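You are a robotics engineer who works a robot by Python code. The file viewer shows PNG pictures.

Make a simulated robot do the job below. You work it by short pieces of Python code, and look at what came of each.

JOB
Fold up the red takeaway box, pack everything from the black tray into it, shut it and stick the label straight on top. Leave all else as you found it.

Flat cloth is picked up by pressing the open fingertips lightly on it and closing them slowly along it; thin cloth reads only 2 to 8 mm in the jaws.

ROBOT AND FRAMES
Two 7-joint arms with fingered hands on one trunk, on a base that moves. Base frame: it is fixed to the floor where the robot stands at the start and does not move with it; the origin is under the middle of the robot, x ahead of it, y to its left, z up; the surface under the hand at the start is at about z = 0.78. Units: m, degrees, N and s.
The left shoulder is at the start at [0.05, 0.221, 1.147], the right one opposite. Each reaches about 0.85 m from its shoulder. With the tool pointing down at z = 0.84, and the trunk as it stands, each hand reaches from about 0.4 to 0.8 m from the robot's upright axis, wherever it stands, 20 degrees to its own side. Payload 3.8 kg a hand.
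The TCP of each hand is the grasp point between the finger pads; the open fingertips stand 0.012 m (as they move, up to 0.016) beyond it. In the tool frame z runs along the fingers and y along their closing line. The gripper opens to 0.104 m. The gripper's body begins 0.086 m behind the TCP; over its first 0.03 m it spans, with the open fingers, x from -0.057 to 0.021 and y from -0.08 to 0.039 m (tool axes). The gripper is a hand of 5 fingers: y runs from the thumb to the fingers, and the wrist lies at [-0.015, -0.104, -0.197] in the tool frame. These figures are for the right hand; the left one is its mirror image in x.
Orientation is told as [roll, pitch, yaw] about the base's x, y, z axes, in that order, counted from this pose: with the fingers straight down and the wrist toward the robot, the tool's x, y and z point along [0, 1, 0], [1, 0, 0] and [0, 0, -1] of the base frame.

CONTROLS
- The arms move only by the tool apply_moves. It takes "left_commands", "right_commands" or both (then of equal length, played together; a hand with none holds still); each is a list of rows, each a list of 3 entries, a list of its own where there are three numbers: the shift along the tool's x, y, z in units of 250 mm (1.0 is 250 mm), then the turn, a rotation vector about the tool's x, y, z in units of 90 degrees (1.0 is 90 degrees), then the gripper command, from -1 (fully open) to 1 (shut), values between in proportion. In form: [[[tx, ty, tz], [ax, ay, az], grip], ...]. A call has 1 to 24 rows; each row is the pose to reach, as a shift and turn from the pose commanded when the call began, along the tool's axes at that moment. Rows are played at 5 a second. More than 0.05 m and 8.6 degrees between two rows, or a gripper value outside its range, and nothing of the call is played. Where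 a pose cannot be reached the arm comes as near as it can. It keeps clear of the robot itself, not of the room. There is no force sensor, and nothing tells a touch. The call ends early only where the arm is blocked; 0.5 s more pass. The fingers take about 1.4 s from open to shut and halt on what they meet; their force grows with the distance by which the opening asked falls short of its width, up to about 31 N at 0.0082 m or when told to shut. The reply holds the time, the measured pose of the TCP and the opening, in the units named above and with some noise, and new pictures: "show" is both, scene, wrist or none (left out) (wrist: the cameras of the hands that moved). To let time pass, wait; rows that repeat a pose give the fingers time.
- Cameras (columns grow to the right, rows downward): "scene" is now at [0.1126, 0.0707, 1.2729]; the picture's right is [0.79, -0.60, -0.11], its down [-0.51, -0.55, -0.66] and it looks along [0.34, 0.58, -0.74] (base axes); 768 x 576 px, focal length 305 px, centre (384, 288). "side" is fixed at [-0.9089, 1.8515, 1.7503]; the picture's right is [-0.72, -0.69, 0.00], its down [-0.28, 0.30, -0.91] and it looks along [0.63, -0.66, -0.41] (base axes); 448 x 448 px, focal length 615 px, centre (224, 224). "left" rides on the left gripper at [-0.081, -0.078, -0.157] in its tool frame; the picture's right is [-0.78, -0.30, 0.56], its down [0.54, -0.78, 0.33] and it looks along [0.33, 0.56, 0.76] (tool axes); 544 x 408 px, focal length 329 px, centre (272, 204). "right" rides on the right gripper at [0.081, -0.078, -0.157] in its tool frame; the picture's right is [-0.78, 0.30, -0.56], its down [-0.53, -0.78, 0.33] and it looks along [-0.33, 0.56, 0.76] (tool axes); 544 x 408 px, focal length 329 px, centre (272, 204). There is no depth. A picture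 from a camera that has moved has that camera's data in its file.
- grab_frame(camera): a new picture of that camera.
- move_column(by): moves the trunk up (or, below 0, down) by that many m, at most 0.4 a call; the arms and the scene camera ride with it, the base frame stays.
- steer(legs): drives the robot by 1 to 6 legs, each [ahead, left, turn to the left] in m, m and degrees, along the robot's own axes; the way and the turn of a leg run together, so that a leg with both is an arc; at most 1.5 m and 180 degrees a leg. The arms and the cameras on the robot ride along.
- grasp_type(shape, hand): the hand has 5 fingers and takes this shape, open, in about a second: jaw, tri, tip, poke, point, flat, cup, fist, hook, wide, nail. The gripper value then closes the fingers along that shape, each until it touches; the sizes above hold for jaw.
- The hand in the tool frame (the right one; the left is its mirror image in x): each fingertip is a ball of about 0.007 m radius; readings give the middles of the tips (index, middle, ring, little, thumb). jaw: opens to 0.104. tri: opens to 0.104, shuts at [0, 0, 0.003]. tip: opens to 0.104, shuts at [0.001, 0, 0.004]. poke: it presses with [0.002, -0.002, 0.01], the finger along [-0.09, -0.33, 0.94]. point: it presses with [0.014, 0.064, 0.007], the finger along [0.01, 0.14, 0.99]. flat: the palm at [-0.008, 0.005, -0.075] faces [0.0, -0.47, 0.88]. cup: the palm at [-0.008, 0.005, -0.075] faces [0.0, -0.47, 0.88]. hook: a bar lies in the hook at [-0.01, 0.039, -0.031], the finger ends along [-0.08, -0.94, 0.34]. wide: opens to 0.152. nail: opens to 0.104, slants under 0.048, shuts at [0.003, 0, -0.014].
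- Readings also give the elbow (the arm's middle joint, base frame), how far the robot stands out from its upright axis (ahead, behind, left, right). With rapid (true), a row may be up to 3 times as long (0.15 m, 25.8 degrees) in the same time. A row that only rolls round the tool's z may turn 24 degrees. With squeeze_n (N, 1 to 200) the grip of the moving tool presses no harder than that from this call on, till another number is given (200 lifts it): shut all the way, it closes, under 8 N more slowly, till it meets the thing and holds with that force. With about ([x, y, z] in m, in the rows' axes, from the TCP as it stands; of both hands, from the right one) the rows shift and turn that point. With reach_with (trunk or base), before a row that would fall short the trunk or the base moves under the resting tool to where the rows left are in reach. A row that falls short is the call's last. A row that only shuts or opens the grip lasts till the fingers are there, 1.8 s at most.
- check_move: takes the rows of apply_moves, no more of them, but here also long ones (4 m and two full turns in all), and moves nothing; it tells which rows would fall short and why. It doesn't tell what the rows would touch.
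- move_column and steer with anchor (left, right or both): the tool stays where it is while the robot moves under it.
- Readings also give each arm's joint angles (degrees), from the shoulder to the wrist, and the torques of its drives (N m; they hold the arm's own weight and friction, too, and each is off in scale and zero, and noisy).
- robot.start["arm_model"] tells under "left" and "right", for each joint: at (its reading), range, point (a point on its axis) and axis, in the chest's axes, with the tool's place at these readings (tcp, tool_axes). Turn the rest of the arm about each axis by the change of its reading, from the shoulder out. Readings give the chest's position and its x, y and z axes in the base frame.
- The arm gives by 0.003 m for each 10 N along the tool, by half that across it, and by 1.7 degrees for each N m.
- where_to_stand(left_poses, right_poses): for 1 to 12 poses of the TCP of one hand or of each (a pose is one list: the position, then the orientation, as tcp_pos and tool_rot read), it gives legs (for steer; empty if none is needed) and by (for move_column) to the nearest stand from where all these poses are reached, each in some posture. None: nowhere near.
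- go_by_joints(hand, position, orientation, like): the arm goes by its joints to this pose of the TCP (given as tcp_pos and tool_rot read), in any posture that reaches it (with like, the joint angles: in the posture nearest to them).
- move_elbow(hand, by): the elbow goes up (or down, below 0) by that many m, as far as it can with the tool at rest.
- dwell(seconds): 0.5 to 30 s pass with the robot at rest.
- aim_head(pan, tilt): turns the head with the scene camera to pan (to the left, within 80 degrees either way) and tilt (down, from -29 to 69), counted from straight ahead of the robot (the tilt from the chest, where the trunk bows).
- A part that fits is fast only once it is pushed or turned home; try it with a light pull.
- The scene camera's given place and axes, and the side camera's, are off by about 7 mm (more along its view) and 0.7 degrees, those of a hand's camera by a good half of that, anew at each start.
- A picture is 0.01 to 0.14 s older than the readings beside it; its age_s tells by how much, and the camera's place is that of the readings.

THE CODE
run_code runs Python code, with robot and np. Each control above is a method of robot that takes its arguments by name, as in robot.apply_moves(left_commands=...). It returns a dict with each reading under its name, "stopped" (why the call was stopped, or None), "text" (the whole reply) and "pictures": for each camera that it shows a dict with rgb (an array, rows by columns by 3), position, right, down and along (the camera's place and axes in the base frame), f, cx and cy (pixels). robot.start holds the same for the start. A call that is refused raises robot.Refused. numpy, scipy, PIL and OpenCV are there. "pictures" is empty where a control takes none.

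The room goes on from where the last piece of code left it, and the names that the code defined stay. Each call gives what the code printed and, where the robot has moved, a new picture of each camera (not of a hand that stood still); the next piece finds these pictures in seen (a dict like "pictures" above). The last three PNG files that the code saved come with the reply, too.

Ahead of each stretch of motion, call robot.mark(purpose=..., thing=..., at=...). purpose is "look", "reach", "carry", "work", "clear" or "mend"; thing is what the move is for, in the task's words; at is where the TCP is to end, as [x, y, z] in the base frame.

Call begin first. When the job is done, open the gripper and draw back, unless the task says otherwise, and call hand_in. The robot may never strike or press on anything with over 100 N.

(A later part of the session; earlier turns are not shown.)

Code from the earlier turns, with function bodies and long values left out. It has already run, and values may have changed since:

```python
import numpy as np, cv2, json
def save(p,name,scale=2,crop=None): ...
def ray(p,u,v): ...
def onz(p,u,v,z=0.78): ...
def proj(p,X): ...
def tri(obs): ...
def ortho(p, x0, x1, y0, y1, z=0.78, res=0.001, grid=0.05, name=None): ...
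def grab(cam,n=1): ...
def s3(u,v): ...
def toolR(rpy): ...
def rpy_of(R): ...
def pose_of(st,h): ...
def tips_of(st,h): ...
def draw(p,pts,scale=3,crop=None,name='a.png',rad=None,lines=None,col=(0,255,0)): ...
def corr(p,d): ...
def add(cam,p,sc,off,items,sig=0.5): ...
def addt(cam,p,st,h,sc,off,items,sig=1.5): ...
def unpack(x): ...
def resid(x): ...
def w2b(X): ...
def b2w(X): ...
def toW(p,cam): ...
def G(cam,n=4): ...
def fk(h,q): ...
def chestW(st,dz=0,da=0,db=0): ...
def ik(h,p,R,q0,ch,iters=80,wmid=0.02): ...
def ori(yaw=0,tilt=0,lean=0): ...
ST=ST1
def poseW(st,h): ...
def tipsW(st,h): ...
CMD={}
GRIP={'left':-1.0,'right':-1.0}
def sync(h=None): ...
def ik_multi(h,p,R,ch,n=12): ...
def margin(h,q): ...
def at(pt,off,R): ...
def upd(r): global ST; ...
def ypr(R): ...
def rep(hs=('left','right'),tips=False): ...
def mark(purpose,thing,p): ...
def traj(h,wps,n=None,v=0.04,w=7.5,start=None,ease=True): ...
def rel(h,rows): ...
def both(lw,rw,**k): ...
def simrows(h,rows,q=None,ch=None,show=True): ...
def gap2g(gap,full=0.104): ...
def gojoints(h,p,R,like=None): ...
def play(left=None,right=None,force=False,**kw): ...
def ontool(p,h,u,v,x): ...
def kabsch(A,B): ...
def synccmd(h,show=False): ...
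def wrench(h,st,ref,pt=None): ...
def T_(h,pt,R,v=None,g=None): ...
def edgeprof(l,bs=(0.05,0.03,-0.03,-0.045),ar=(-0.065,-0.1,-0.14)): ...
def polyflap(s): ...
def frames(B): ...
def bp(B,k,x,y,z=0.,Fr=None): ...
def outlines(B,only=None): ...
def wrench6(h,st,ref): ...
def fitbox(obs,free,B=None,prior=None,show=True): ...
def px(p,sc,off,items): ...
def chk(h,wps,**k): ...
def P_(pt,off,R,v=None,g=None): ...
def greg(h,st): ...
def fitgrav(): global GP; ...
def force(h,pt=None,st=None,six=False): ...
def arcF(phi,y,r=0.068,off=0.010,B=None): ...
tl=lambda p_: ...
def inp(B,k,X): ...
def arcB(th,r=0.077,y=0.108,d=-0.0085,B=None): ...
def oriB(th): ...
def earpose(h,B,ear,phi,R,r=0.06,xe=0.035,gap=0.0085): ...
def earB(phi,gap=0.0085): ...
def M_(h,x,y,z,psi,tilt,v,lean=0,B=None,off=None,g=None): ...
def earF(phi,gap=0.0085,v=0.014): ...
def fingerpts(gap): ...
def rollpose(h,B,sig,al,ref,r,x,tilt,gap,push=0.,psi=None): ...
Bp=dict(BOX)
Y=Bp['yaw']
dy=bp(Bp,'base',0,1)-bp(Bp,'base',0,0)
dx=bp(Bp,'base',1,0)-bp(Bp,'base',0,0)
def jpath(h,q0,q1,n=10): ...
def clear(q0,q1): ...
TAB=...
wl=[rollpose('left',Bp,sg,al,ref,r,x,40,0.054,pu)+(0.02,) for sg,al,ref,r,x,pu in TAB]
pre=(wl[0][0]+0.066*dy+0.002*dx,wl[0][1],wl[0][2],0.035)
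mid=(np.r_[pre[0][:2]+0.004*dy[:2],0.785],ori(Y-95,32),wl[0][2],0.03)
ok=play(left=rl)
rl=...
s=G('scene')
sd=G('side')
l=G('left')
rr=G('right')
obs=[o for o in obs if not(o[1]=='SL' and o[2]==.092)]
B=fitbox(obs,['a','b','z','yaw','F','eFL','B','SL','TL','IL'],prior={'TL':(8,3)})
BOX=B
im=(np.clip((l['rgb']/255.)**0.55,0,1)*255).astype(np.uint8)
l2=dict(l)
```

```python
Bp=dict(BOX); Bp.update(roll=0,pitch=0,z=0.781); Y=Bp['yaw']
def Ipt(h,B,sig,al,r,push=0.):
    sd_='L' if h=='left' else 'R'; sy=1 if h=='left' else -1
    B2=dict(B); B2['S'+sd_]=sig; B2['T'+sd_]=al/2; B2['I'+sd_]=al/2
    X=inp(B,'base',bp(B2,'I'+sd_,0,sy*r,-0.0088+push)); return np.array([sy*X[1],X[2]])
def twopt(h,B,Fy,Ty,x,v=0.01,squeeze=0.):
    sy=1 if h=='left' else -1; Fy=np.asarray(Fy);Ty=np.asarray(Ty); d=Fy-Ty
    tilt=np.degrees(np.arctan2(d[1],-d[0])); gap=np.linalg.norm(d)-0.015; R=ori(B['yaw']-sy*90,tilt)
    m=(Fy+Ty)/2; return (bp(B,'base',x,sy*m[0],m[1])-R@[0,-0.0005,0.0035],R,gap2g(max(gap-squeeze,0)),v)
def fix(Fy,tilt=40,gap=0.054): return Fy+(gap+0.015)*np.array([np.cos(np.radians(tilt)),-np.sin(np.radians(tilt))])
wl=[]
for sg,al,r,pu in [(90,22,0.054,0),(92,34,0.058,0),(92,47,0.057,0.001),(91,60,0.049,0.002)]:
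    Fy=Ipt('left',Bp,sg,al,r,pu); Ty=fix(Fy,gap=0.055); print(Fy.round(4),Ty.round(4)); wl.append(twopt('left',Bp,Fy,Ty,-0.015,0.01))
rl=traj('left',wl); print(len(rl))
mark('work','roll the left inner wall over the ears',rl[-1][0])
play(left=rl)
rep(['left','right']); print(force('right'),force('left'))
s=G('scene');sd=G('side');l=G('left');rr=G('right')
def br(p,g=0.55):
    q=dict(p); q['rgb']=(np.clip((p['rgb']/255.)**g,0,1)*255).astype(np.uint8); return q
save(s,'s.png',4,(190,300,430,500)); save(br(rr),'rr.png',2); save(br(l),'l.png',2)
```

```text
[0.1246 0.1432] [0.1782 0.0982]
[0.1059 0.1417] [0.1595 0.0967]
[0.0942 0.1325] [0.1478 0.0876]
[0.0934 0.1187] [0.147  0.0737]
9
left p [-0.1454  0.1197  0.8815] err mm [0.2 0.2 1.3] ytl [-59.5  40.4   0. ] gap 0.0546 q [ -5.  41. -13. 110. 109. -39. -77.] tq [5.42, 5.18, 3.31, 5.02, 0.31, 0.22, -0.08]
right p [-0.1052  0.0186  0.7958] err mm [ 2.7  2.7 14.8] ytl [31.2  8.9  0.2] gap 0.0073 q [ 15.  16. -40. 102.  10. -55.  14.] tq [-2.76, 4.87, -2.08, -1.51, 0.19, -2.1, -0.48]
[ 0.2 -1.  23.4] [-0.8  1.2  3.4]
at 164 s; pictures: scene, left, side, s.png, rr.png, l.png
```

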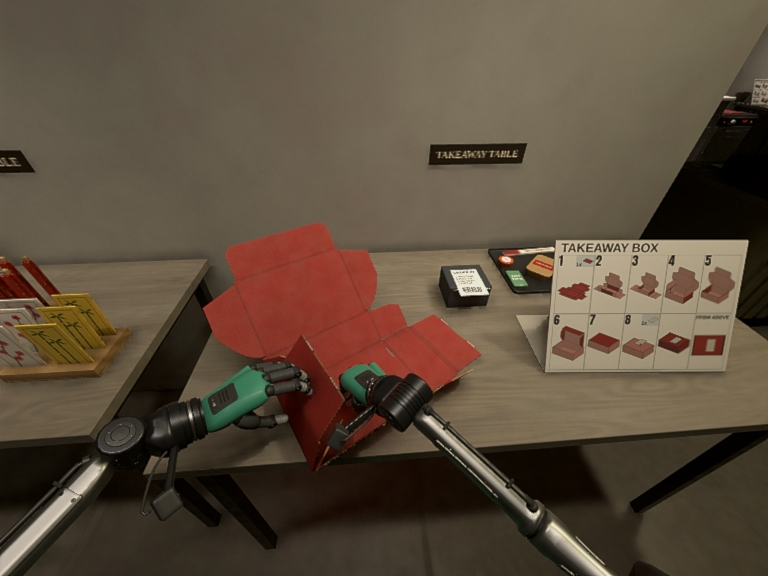

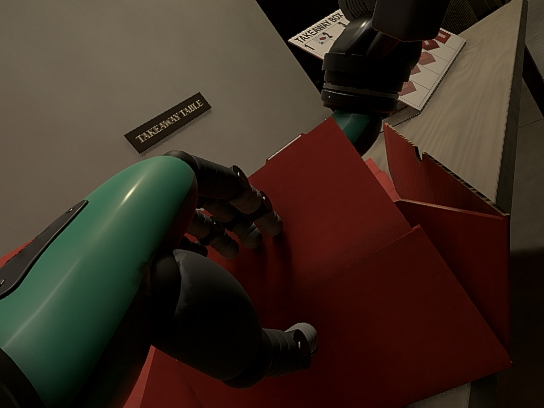

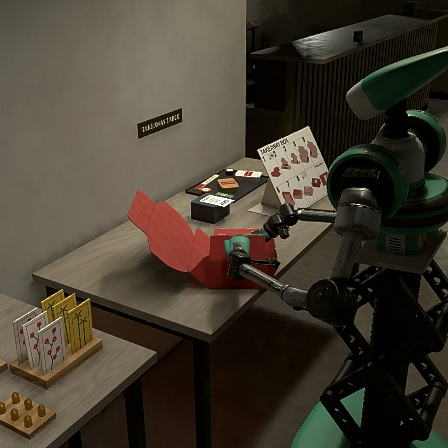

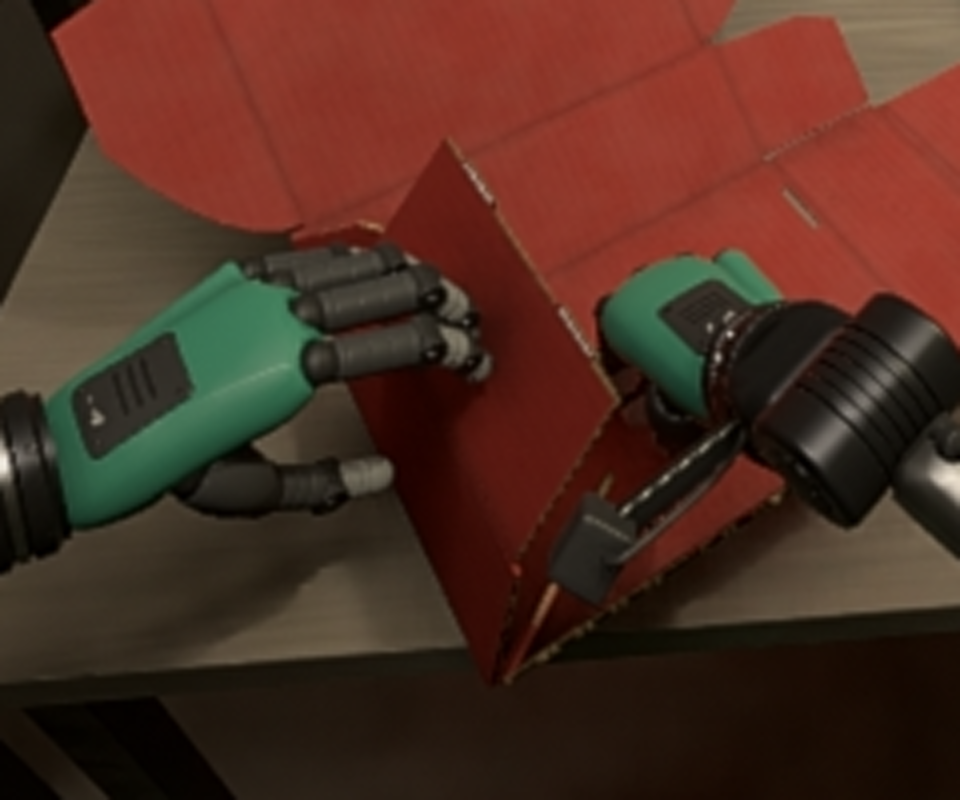

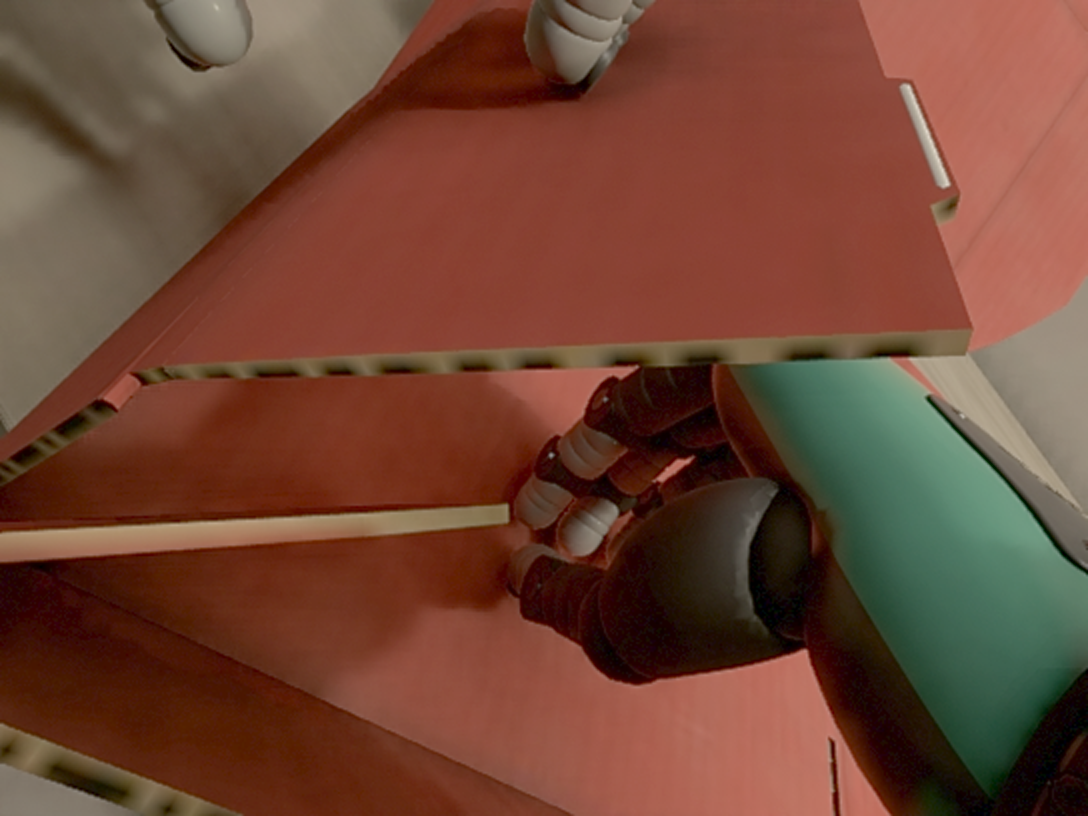

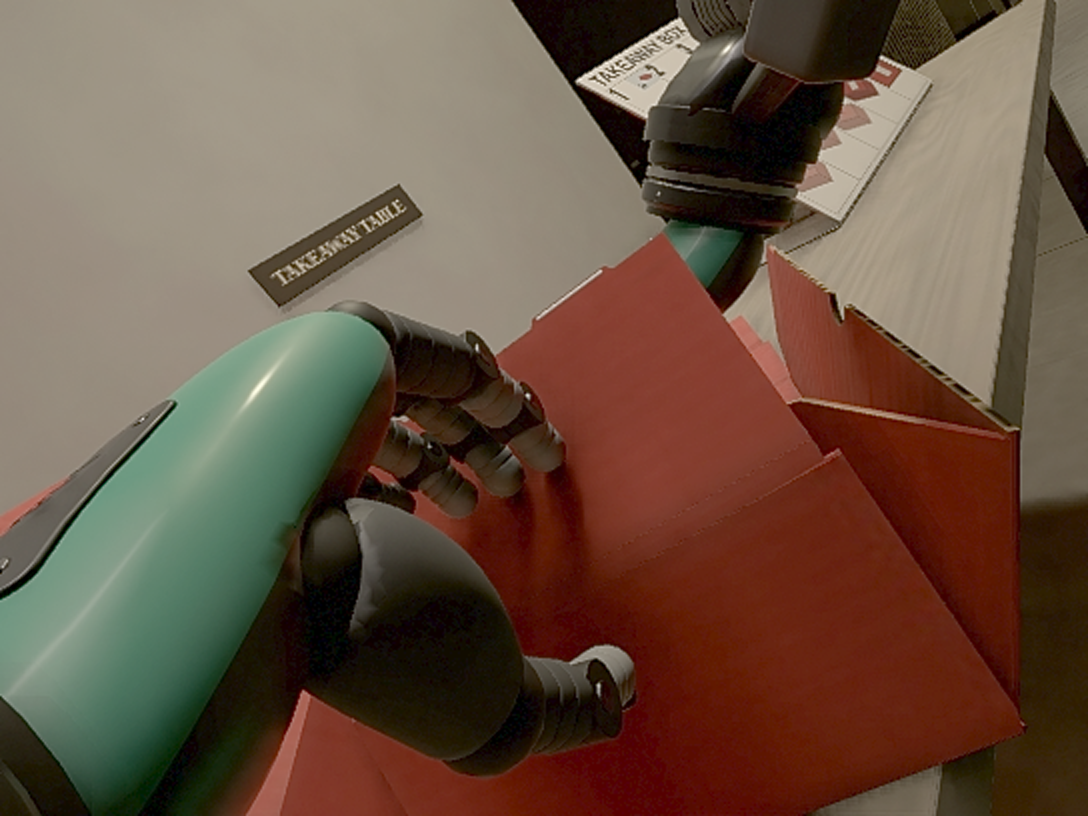

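```python
obs=px(s,4,(190,300),[('IL',.0853,.0807,447,139),('IL',-.0853,.0807,617,399),('F',-.082,.135,508,683),('eFL',-.0637,.087,610,475),('SL',-.092,.083,515,570),('lid',.002,.127,302,226)])
obs+=px(rr,2,(0,0),[('eFL',-.0637,.087,508,514),('IL',-.0853,.0807,971,342),('SL',-.092,.083,110,408),('IL',-.089,0,145,377)])
obs+=px(l,2,(0,0),[('IL',-.0853,.0807,664,233,-0.0015),('SL',-.092,.083,838,451,-0.0015),('SL',-.092,0,1026,729,-0.0015),('F',-.082,.135,1017,430),('F',-.082,.0105,846,307)])
obs+=px(sd,1,(0,0),[])
BOX.update(SL=110,TL=15,IL=15,eFL=145)
B=fitbox(obs,['a','b','z','yaw','F','eFL','B','SL','TL','IL'],prior={'yaw':(30.4,0.3),'z':(0.781,0.001)}); BOX=B
print(inp(B,'IL',tipsW(ST,'left')).round(4))
draw(br(l),[],2,None,'l.png',lines=outlines(B,['SL','TL','IL','F','eFL']))
draw(br(rr),[],2,None,'rr.png',lines=outlines(B,['SL','TL','IL','F','eFL']))
```

```text
{'a': -0.071, 'b': 0.0206, 'z': 0.7799, 'yaw': 30.7162, 'F': 65.5743, 'eFL': 146.1641, 'B': 39.523, 'SL': 106.1807, 'TL': -5.5683, 'IL': 30.5781} res 2.6 [-0.2  0.3  0.6  0.8  1.9  0.5  0.8 -0.5  1.9  1.2  0.9  0.4 -2.3  0.   1.5  0.4 -1.2  2.2  0.6 -2.6 -1.6  1.4 -0.3  2.2 -0.7 -0.8 -1.2  0.3  1.2  1.4  1.1 -1.1]
[[-0.0192  0.0385 -0.0078]
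 [-0.0027  0.0375 -0.0078]
 [ 0.0148  0.0388 -0.0116]
 [ 0.0301  0.0436 -0.0233]
 [-0.0127 -0.0313 -0.0195]]
at 164 s; pictures: l.png, rr.png
```

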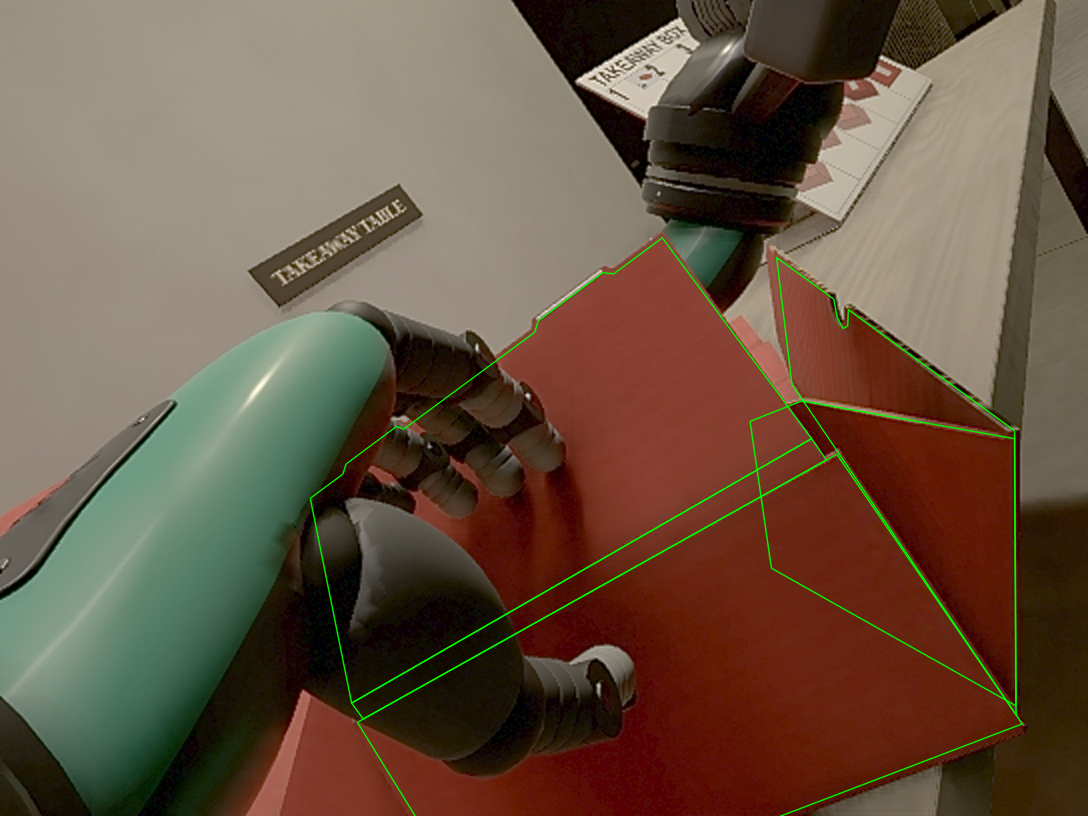

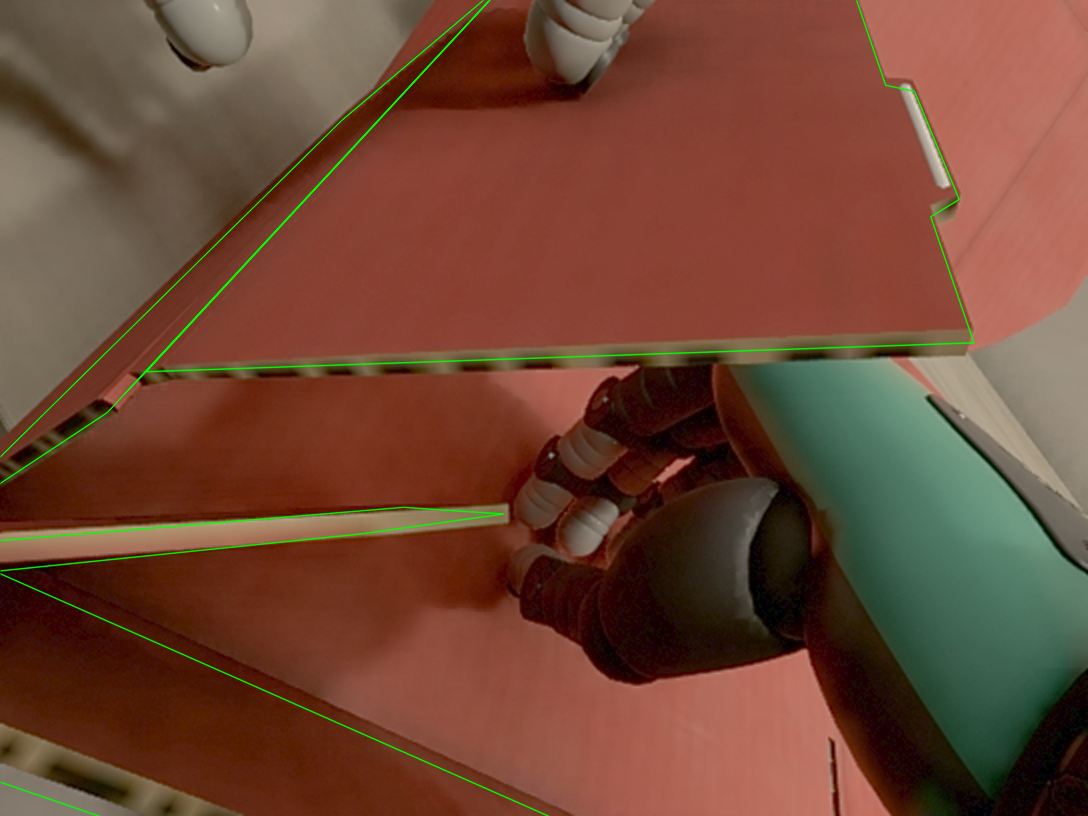

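```python
def Ipt(h,B,sig,al,r,push=0.,T=None):
    sd_='L' if h=='left' else 'R'; sy=1 if h=='left' else -1
    T=max(3,al-90) if T is None else T
    B2=dict(B); B2['S'+sd_]=sig; B2['T'+sd_]=T; B2['I'+sd_]=al-T
    X=inp(B,'base',bp(B2,'I'+sd_,0,sy*r,-0.0085+push)); return np.array([sy*X[1],X[2]])
wl=[]
for sg,al,r,pu,Ty in [(100,24,0.058,0,(0.156,0.088)),(98,26,0.073,0,(0.156,0.092)),(99,38,0.072,0.0005,(0.153,0.084)),(99,52,0.068,0.001,(0.150,0.076)),(97,64,0.064,0.0015,(0.149,0.072))]:
    Fy=Ipt('left',Bp,sg,al,r,pu); w=twopt('left',Bp,Fy,Ty,-0.012,0.009); wl.append(w); print(Fy.round(4),ypr(w[1]),round((1-w[2])/2*0.104,3))
rl=traj('left',wl); print(len(rl))
mark('mend','roll the left inner wall over the ears',rl[-1][0])
play(left=rl)
rep(['left','right']); print(force('right'),force('left'))
s=G('scene');sd=G('side');l=G('left');rr=G('right')
save(s,'s.png',4,(190,300,430,500)); save(br(rr),'rr.png',2); save(br(l),'l.png',2)
```

```text
[0.0966 0.1414] [-59.6  42.    0. ] 0.065
[0.0913 0.1543] [-59.6  44.    0. ] 0.075
[0.0764 0.1438] [-59.6  38.    0. ] 0.082
[0.0677 0.1284] [-59.6  32.5   0. ] 0.083
[0.0684 0.1167] [-59.6  29.    0. ] 0.077
8
left p [-0.1366  0.1121  0.88  ] err mm [0.3 1.5 1.3] ytl [-59.7  29.5   0.2] gap 0.0705 q [  6.  50. -24. 113.  92. -35. -53.] tq [6.21, 5.55, 4.42, 4.67, 0.42, 0.4, -0.14]
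right p [-0.1053  0.0187  0.796 ] err mm [ 2.6  2.9 15. ] ytl [31.2  8.9  0.2] gap 0.0064 q [ 15.  16. -40. 102.  10. -55.  14.] tq [-2.91, 4.79, -1.74, -1.62, 0.12, -2.1, -0.51]
[-0.2 -0.8 23.6] [0.2 0.3 2.2]
at 166 s; pictures: scene, left, side, s.png, rr.png, l.png
```

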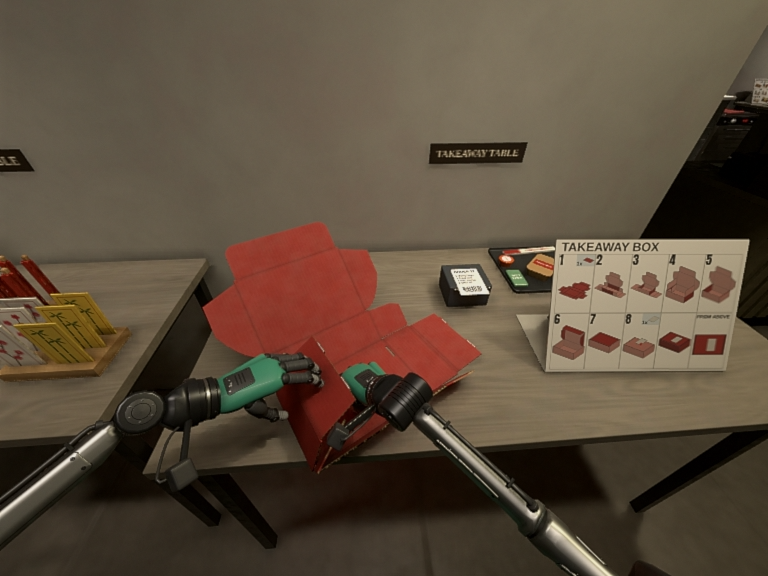

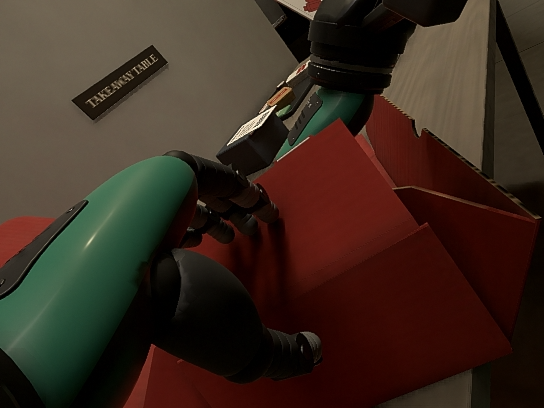

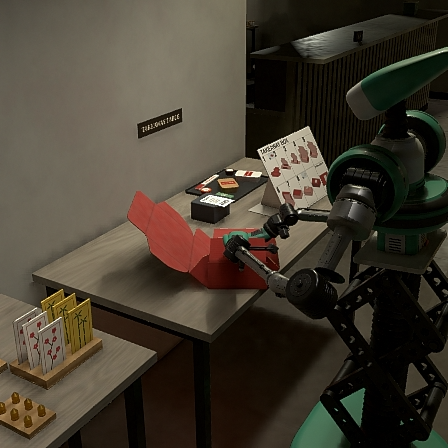

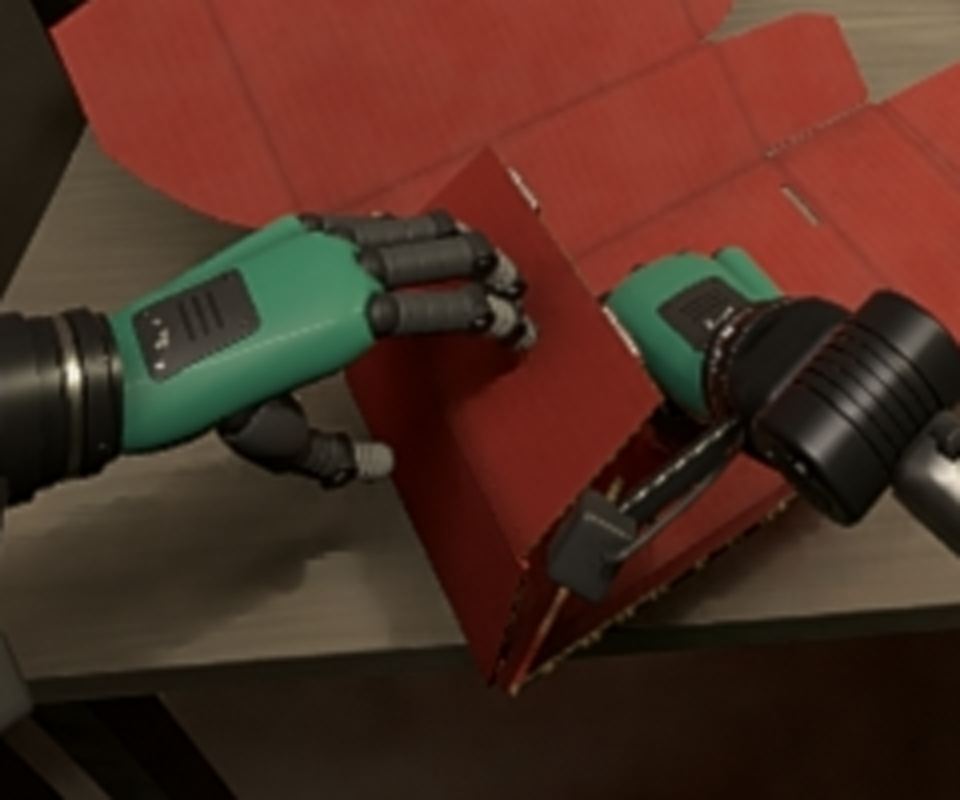

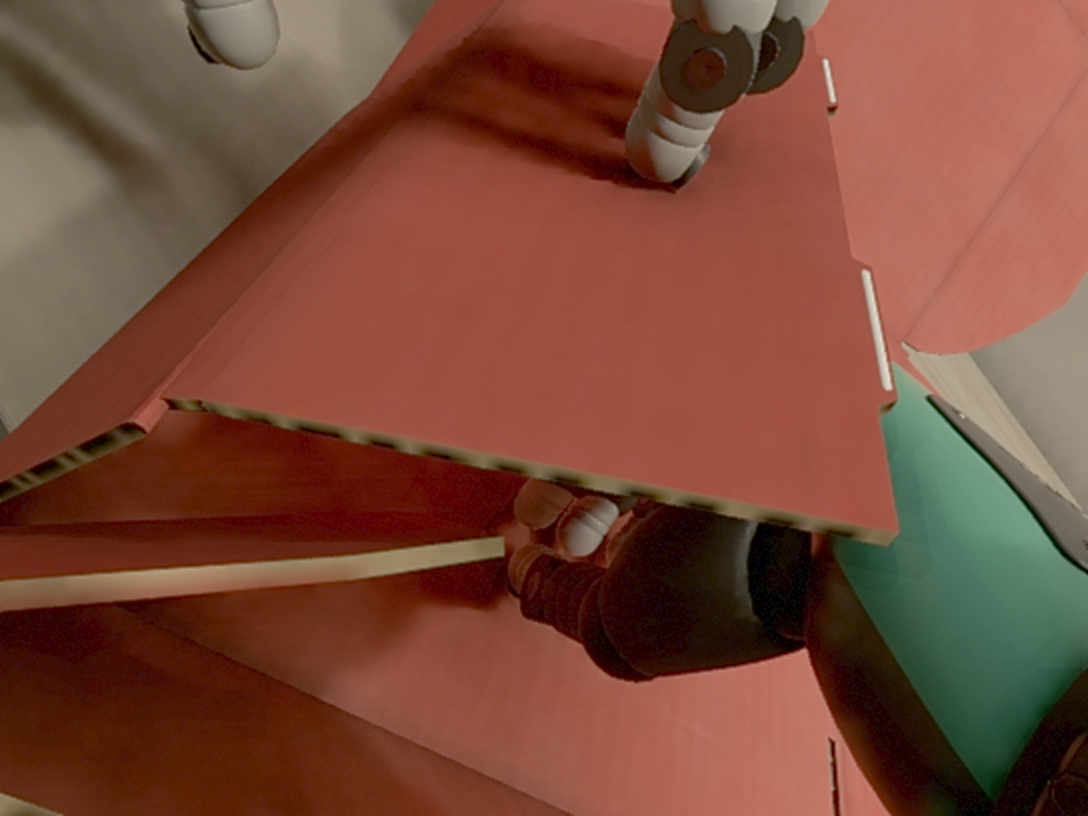

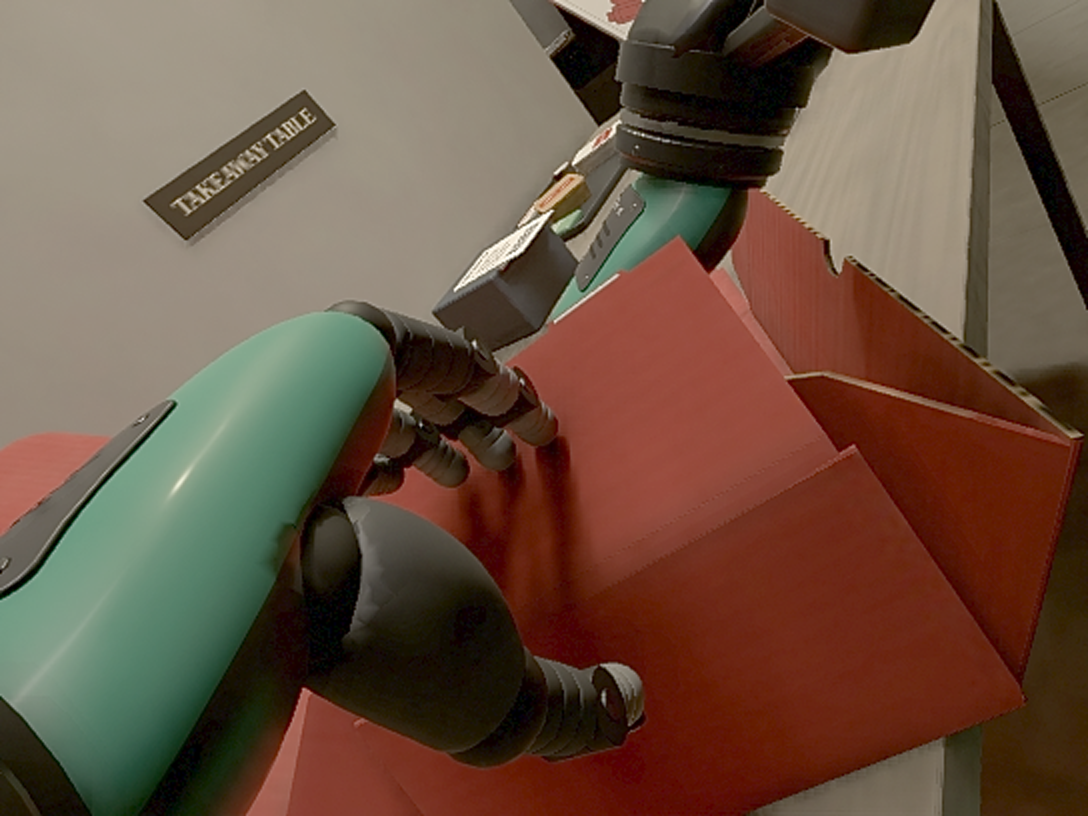

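```python
obs=px(s,4,(190,300),[('IL',.0853,.0807,488,148),('IL',-.0853,.0807,665,401),('F',-.082,.135,512,693),('eFL',-.0637,.087,618,480),('SL',-.092,.083,523,565),('fR',.1465,-.073,0,0)][:-1])
obs+=px(rr,2,(0,0),[('eFL',-.0637,.087,505,547),('IL',-.0853,.0807,894,537),('SL',-.092,.083,140,428),('IL',-.089,0,170,402)])
obs+=px(l,2,(0,0),[('IL',-.0853,.0807,681,237,-0.0015),('SL',-.092,.083,854,446,-0.0015),('SL',-.092,0,1025,704,-0.0015),('F',-.082,.135,1080,437),('F',-.082,.0105,848,258)])
BOX.update(SL=110,TL=15,IL=30,eFL=145)
B=fitbox(obs,['a','b','z','yaw','F','eFL','SL','TL','IL'],prior={'yaw':(30.4,0.3),'z':(0.781,0.001),'TL':(15,5)}); BOX=B
print(inp(B,'IL',tipsW(ST,'left')).round(4)); print(inp(B,'base',tipsW(ST,'left')).round(4)); print(inp(B,'base',bp(B,'IL',0,0.0837)))
draw(br(rr),[],2,None,'rr.png',lines=outlines(B,['SL','TL','IL','F','eFL']))
```

```text
{'a': -0.0714, 'b': 0.0198, 'z': 0.7798, 'yaw': 30.2336, 'F': 62.7603, 'eFL': 147.4051, 'SL': 108.5421, 'TL': -2.7277, 'IL': 41.7116} res 4.2 [ 0.3 -0.4 -0.7  0.2  1.5 -0.   0.8 -0.2  1.5  1.  -2.9 -0.1 -0.7  0.  -2.5  1.5  4.2 -3.1 -0.6 -1.4  1.2  1.4  1.6 -2.3 -1.5 -1.6  0.8 -0.3 -0.6 -1.2 -3.5]
[[-0.0157  0.0466 -0.0068]
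 [ 0.0013  0.0482 -0.0082]
 [ 0.0188  0.0509 -0.0113]
 [ 0.0332  0.0526 -0.0257]
 [-0.0097 -0.0299 -0.0109]]
[[-0.0157  0.0741  0.1162]
 [ 0.0013  0.0734  0.1182]
 [ 0.0188  0.0728  0.1223]
 [ 0.0332  0.0791  0.1353]
 [-0.0097  0.1408  0.0786]]
[-0.      0.0391  0.1304]
at 166 s; pictures: rr.png
```

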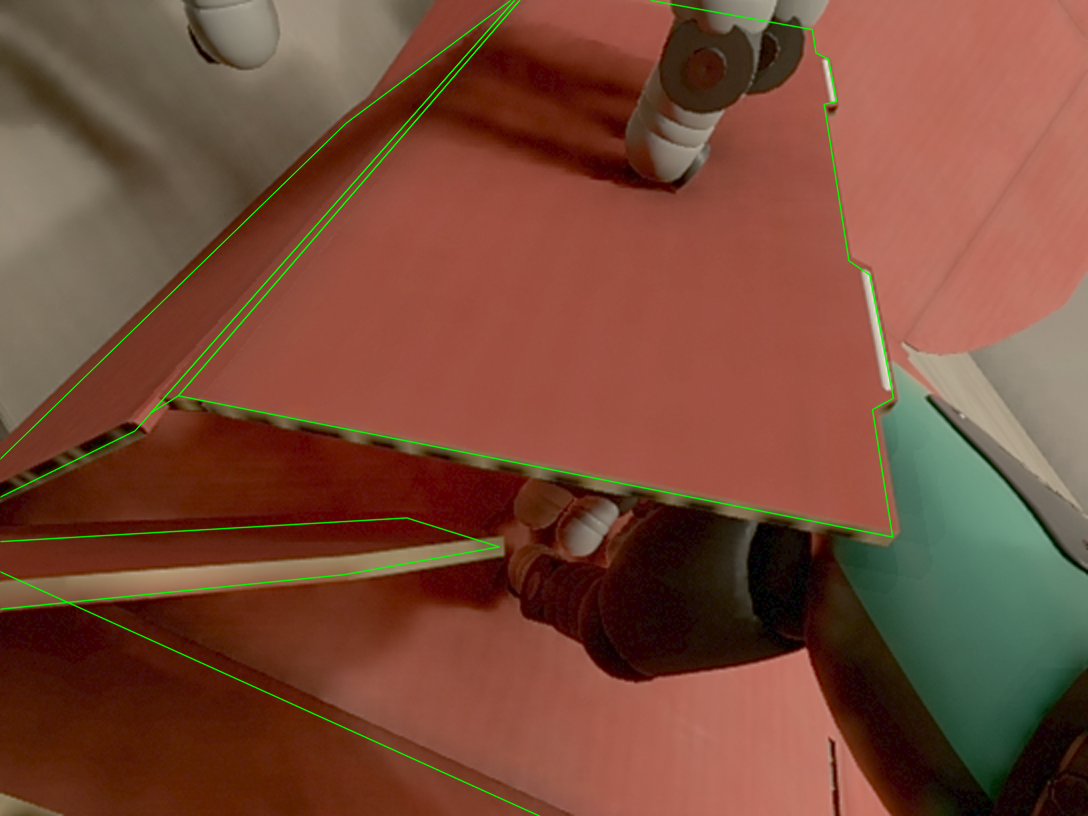

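```python
wl=[twopt('left',Bp,Fy,Ty,-0.012,0.005) for Fy,Ty in [((0.074,0.109),(0.149,0.072)),((0.082,0.101),(0.149,0.070)),((0.094,0.096),(0.148,0.068))]]
for w in wl: print(ypr(w[1]),round((1-w[2])/2*0.104,3))
rl=traj('left',wl); print(len(rl))
mark('work','roll the left inner wall over the ears',rl[-1][0])
play(left=rl)
rep(['left','right']); print(force('right'),force('left'))
s=G('scene');sd=G('side');l=G('left');rr=G('right')
save(s,'s.png',4,(190,300,430,500)); save(br(rr),'rr.png',2); save(br(l),'l.png',2)
print(inp(B,'base',tipsW(ST,'left')).round(4))
```

```text
[-59.6  26.3   0. ] 0.069
[-59.6  24.8   0. ] 0.059
[-59.6  27.4   0. ] 0.046
5
left p [-0.143   0.123   0.8693] err mm [0.1 1.9 3. ] ytl [-59.5  27.9   0.2] gap 0.0466 q [  5.  52. -24. 112.  93. -35. -54.] tq [5.7, 4.72, 3.15, 4.08, 0.14, -0.04, -0.11]
right p [-0.1054  0.0188  0.7962] err mm [ 2.5  3.  15.2] ytl [31.2  8.9  0.2] gap 0.006 q [ 15.  16. -40. 102.  10. -55.  14.] tq [-3.07, 5.21, -2.03, -1.34, 0.26, -2.23, -0.49]
[ 1.4 -0.3 22.7] [0.2 1.9 5.8]
[[-0.0153  0.0962  0.1002]
 [ 0.0009  0.0975  0.0995]
 [ 0.0184  0.0982  0.1022]
 [ 0.0336  0.1021  0.1155]
 [-0.01    0.1507  0.0722]]
at 168 s; pictures: scene, left, side, s.png, rr.png, l.png
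```

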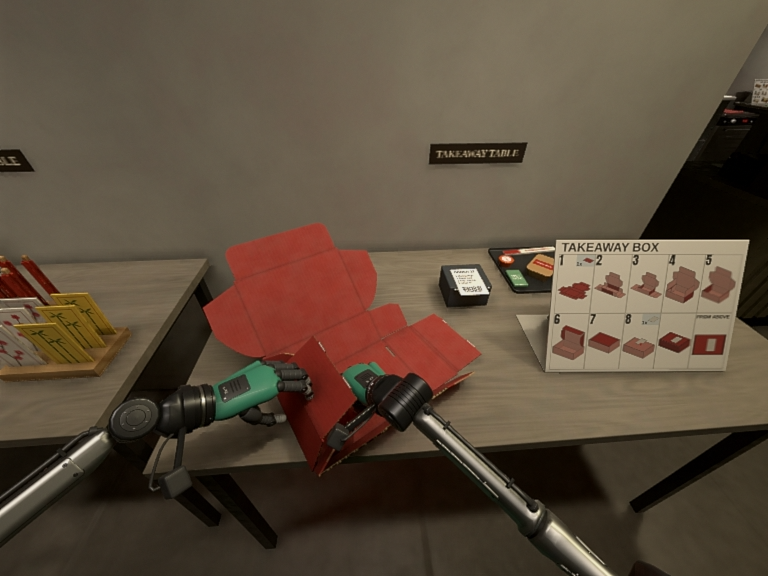

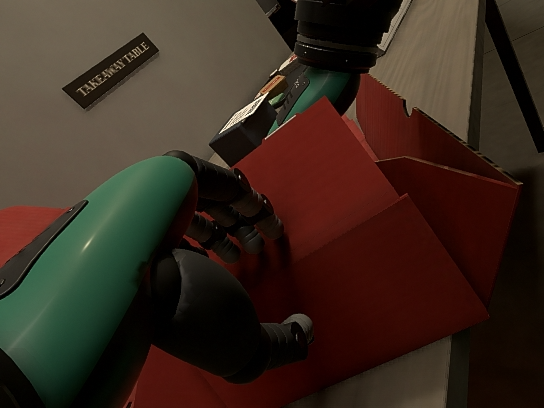

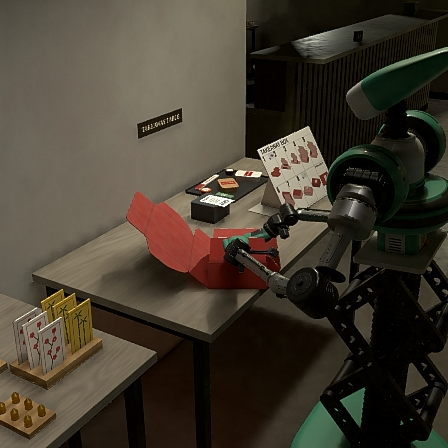

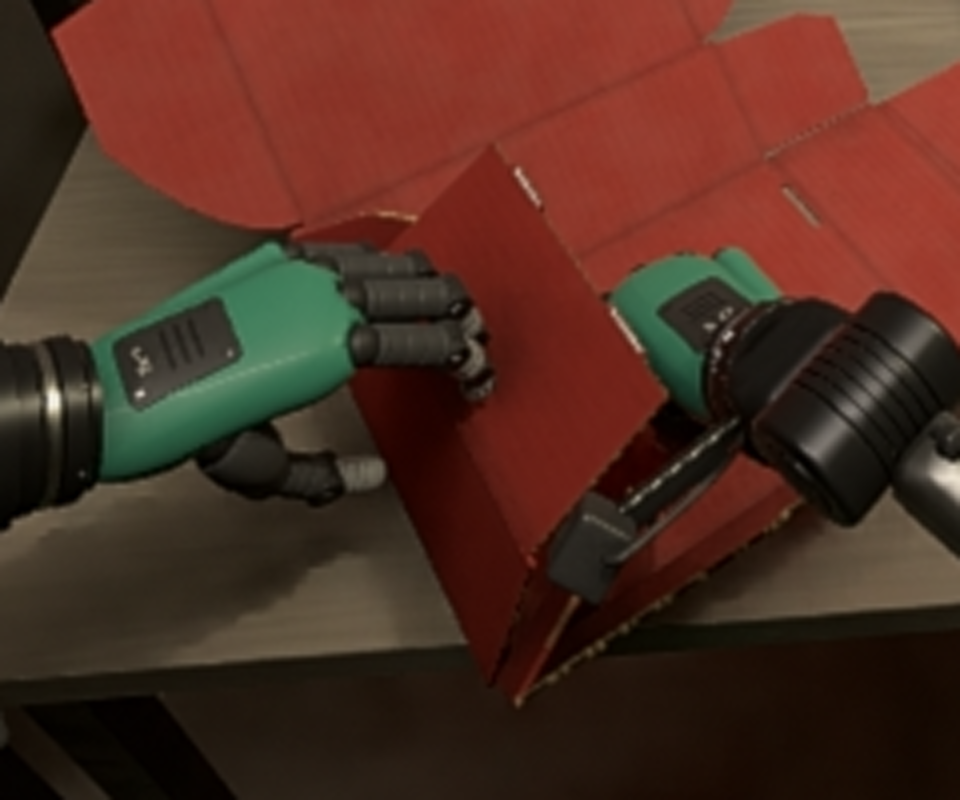

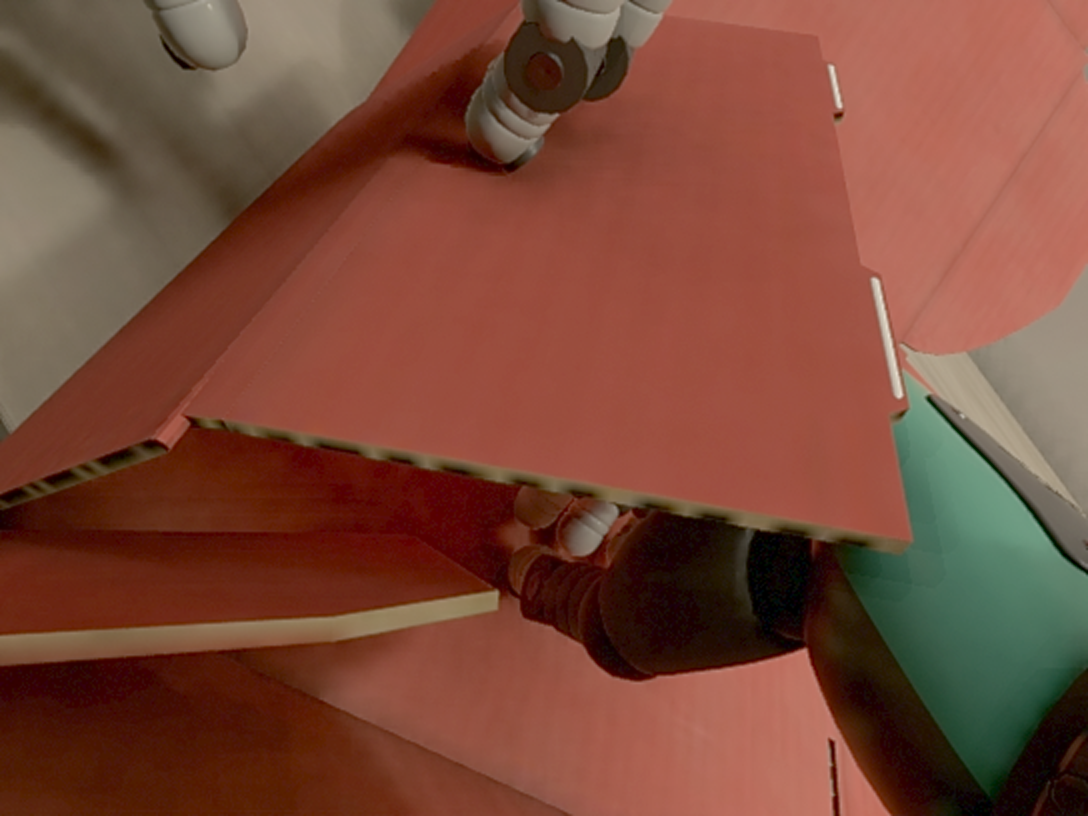

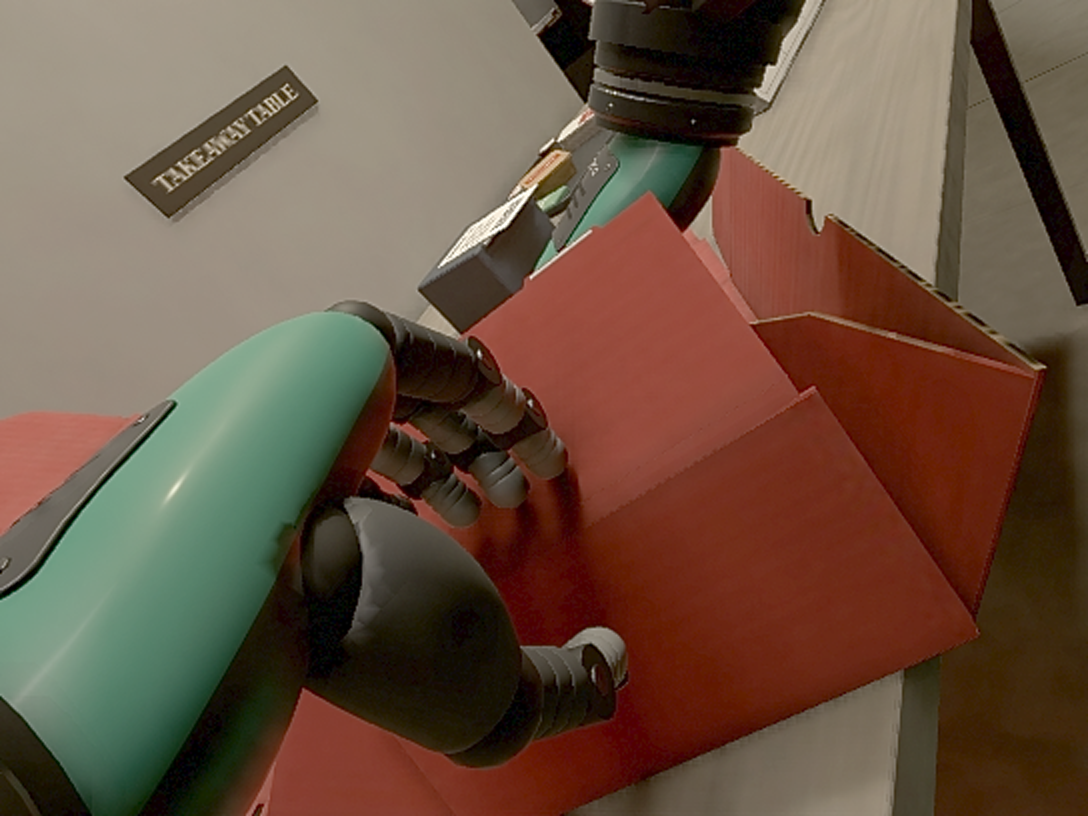

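```python
def bpt(x,y,z,B=None): return bp(B or Bp,'base',x,y,z)
wl=[twopt('left',Bp,Fy,fix(np.array(Fy),t,0.047),-0.012,v) for Fy,t,v in [((0.105,0.118),32,0.01),((0.135,0.135),36,0.015),((0.18,0.135),38,0.02),((0.235,0.135),36,0.025)]]
wl+=[(bpt(-0.03,0.262,0.185),ori(Y-75,24),gap2g(0.055),0.035),(bpt(-0.09,0.18,0.20),ori(Y-42,14),gap2g(0.06),0.035),(bpt(-0.125,0.06,0.16),ori(Y-4,14),gap2g(0.06),0.035)]
rl=traj('left',wl); print(len(rl)); o=simrows('left',rl); print([q.round(0).tolist() for q,p in o[::3]])
pr=CMD['right'][0]; Rr=CMD['right'][1]
wr=[(pr+[0,0,0.016],Rr,None,0.004),(pr+[0.008,-0.012,0.07],Rr,None,0.025),(pr+[0.0,-0.05,0.14],ori(36,6),None,0.035),(np.array([-0.12,-0.24,0.93]),ori(70,0),-1,0.04)]
rr_=traj('right',wr); print(len(rr_)); simrows('right',rr_)
# the pinch and the turn
for F_,yw,c in [(60,30.4,(-0.071,0.021)),(90,30.4,(-0.071,0.021)),(90,8,(-0.075,0.075))]:
    B2=dict(Bp);B2.update(F=F_,yaw=yw,a=c[0],b=c[1]); R=ori(yw,90-F_-(10 if F_<70 else 0)); p=bp(B2,'F',-0.062,0.05)
    q,e,pts=ik('left',p,R,o[-1][0],chestW(ST),iters=100); print(p.round(3),q.round(0),np.round(e,3),pts[3].round(2))
```

```text
23
left 23 rows worst [ 0.161 21.942] margin 2 q [ -5. -12. -50. 124. -63. -96.  48.] elbow [-0.57  0.14  0.94]
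[[4.0, 51.0, -23.0, 113.0, 94.0, -35.0, -55.0], [-7.0, 50.0, -10.0, 115.0, 105.0, -38.0, -66.0], [-19.0, 43.0, 6.0, 116.0, 111.0, -49.0, -76.0], [-28.0, 37.0, 21.0, 119.0, 108.0, -60.0, -74.0], [-33.0, 32.0, 28.0, 142.0, 73.0, -58.0, -31.0], [-32.0, 22.0, 3.0, 142.0, 21.0, -70.0, 4.0], [-13.0, 8.0, -35.0, 142.0, -30.0, -87.0, 25.0], [-6.0, -9.0, -49.0, 128.0, -60.0, -94.0, 44.0]]
16
right 16 rows worst [0.    0.001] margin 25 q [ 28.  59. -24. 105.  89. -73. -45.] elbow [-0.44 -0.46  1.08]
[-0.202  0.002  0.835] [ -7.  -6. -50. 107. -67. -86.  71.] [0.    0.004] [-0.57  0.17  0.93]
[-0.176  0.018  0.843] [ -1. -12. -37. 110. -46. -93.  53.] [0.    0.004] [-0.54  0.14  0.94]
[-0.173  0.112  0.843] [ -6.   3. -22. 126. -18. -82.  27.] [0.    0.001] [-0.57  0.23  0.93]
at 168 s; pictures: none, as the robot has not moved
```

```python
pL,RL=poseW(ST,'left')
def ontool(p,u,v,xt,pose):
    o=(p['position']-pose[0])@pose[1]; d=ray(p,u,v)@pose[1]; return o+d*(xt-o[0])/d[0]
for n,(u,v) in dict(PIP=(487,357),DIP=(532,410),tip=(543,453),MCP=(352,315)).items(): print(n,[ontool(l,u/2,v/2,xt,(pL,RL)).round(4) for xt in(-0.006,-0.014)])
print('rr DIP',ontool(rr,545/2,68/2,-0.014,(pL,RL)).round(4),'tip',ontool(rr,502/2,135/2,-0.006,(pL,RL)).round(4))
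print(ST['left_fingertips']); print(fingerpts(0.0466)[0].round(4))
pR,RR=poseW(ST,'right')
for n,(u,v) in dict(PIP=(603,402),DIP=(548,457),tip=(540,505)).items(): print(n,[ontool(rr,u/2,v/2,xt,(pR,RR)).round(4) for xt in(0.006,0.014)])
print(fingerpts(0.006)[0].round(4))
```

```text
PIP [array([-0.006 ,  0.0656, -0.0091]), array([-0.014 ,  0.0505, -0.025 ])]
DIP [array([-0.006 ,  0.0516,  0.0097]), array([-0.014 ,  0.0381, -0.0082])]
tip [array([-0.006 ,  0.0325,  0.0061]), array([-0.014 ,  0.021 , -0.0114])]
MCP [array([-0.006 ,  0.0457, -0.0695]), array([-0.014 ,  0.0328, -0.0788])]
rr DIP [-0.014   0.0376 -0.0095] tip [-0.006   0.0302  0.007 ]
[[-0.0055, 0.0313, 0.0039], [0.0107, 0.0298, 0.004], [0.0282, 0.0305, 0.0013], [0.0434, 0.0334, -0.0121], [-0.0001, -0.03, 0.0029]]
[[ 0.      0.0227 -0.063 ]
 [ 0.      0.0565 -0.0333]
 [ 0.      0.0492 -0.0073]
 [ 0.      0.0303  0.004 ]]
PIP [array([ 0.006 ,  0.0431, -0.0133]), array([ 0.014 ,  0.031 , -0.0278])]
DIP [array([0.006 , 0.0304, 0.0104]), array([ 0.014 ,  0.0196, -0.0065])]
tip [array([0.006 , 0.0106, 0.0042]), array([ 0.014 ,  0.0018, -0.012 ])]
[[ 0.      0.0227 -0.063 ]
 [ 0.      0.0458 -0.0244]
 [ 0.      0.0313 -0.0016]
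 [ 0.      0.01    0.004 ]]
at 168 s; pictures: none, as the robot has not moved
```

```python
def fingerpts(gap):
    tip=np.array([gap/2+0.007,0.004]); k=np.clip((gap-0.047)/0.057,0,1)
    P=np.array([[0.027,-0.072],tip+[0.021-0.015*k,-0.030-0.006*k],tip+[0.009-0.004*k,-0.012-0.002*k],tip]); return np.c_[np.zeros(4),P],np.array([0.012,0.0095,0.008,0.007])
wl=[twopt('left',Bp,Fy,fix(np.array(Fy),t,0.047),-0.012,v) for Fy,t,v in [((0.105,0.118),32,0.01),((0.135,0.135),36,0.015),((0.18,0.135),38,0.02),((0.235,0.138),34,0.025)]]
wl+=[(bpt(-0.012,0.285,0.175),ori(Y-85,24),gap2g(0.03),0.03),(np.array([-0.205,0.275,0.995]),ori(-48,16),0.9,0.03)]
rl=traj('left',wl); print(len(rl)); o=simrows('left',rl)
wr=[(pr+[0,0,0.015],Rr,None,0.004),(pr+[0.002,-0.004,0.06],Rr,None,0.022),(bpt(-0.06,-0.005,0.122),ori(Y,12),gap2g(0.02),0.025),(bpt(-0.135,-0.015,0.122),ori(Y,20),gap2g(0.06),0.025)]
rr_=[(pr,Rr,GRIP['right'])]*4+traj('right',wr); print(len(rr_)); simrows('right',rr_)
mark('mend','let the left side wall out; take the front wall to turn the box',rr_[-1][0])
play(left=rl,right=rr_)
rep(['left','right'])
s=G('scene');sd=G('side');l=G('left');rr=G('right')
save(s,'s.png',3,(100,170,520,576)); save(br(rr),'rr.png',2); save(br(l),'l.png',2)
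```

```text
14
left 14 rows worst [0.    0.003] margin 12 q [-24.  49.  33. 132.  90. -66. -34.] elbow [-0.6   0.45  1.05]
17
right 17 rows worst [0.    0.001] margin 7 q [  1.  43. -33. 137.  10. -53.  28.] elbow [-0.52 -0.41  0.99]
left p [-0.2065  0.2732  0.9949] err mm [-1.5 -1.8 -0.1] ytl [-48.2  16.    0. ] gap 0.0049 q [-46.  64.  45. 132. 101. -49. -36.] tq [2.79, 5.31, 6.25, 2.93, 0.42, 0.72, -0.03]
right p [-0.1795 -0.0583  0.9026] err mm [ 0.1  1.1 -0.4] ytl [30.7 20.   0.3] gap 0.0587 q [ -5.  35. -27. 137.  12. -54.  18.] tq [3.9, 2.5, 2.96, 7.71, -0.25, 1.01, -0.15]
at 173 s; pictures: scene, right, left, side, s.png, rr.png, l.png
```

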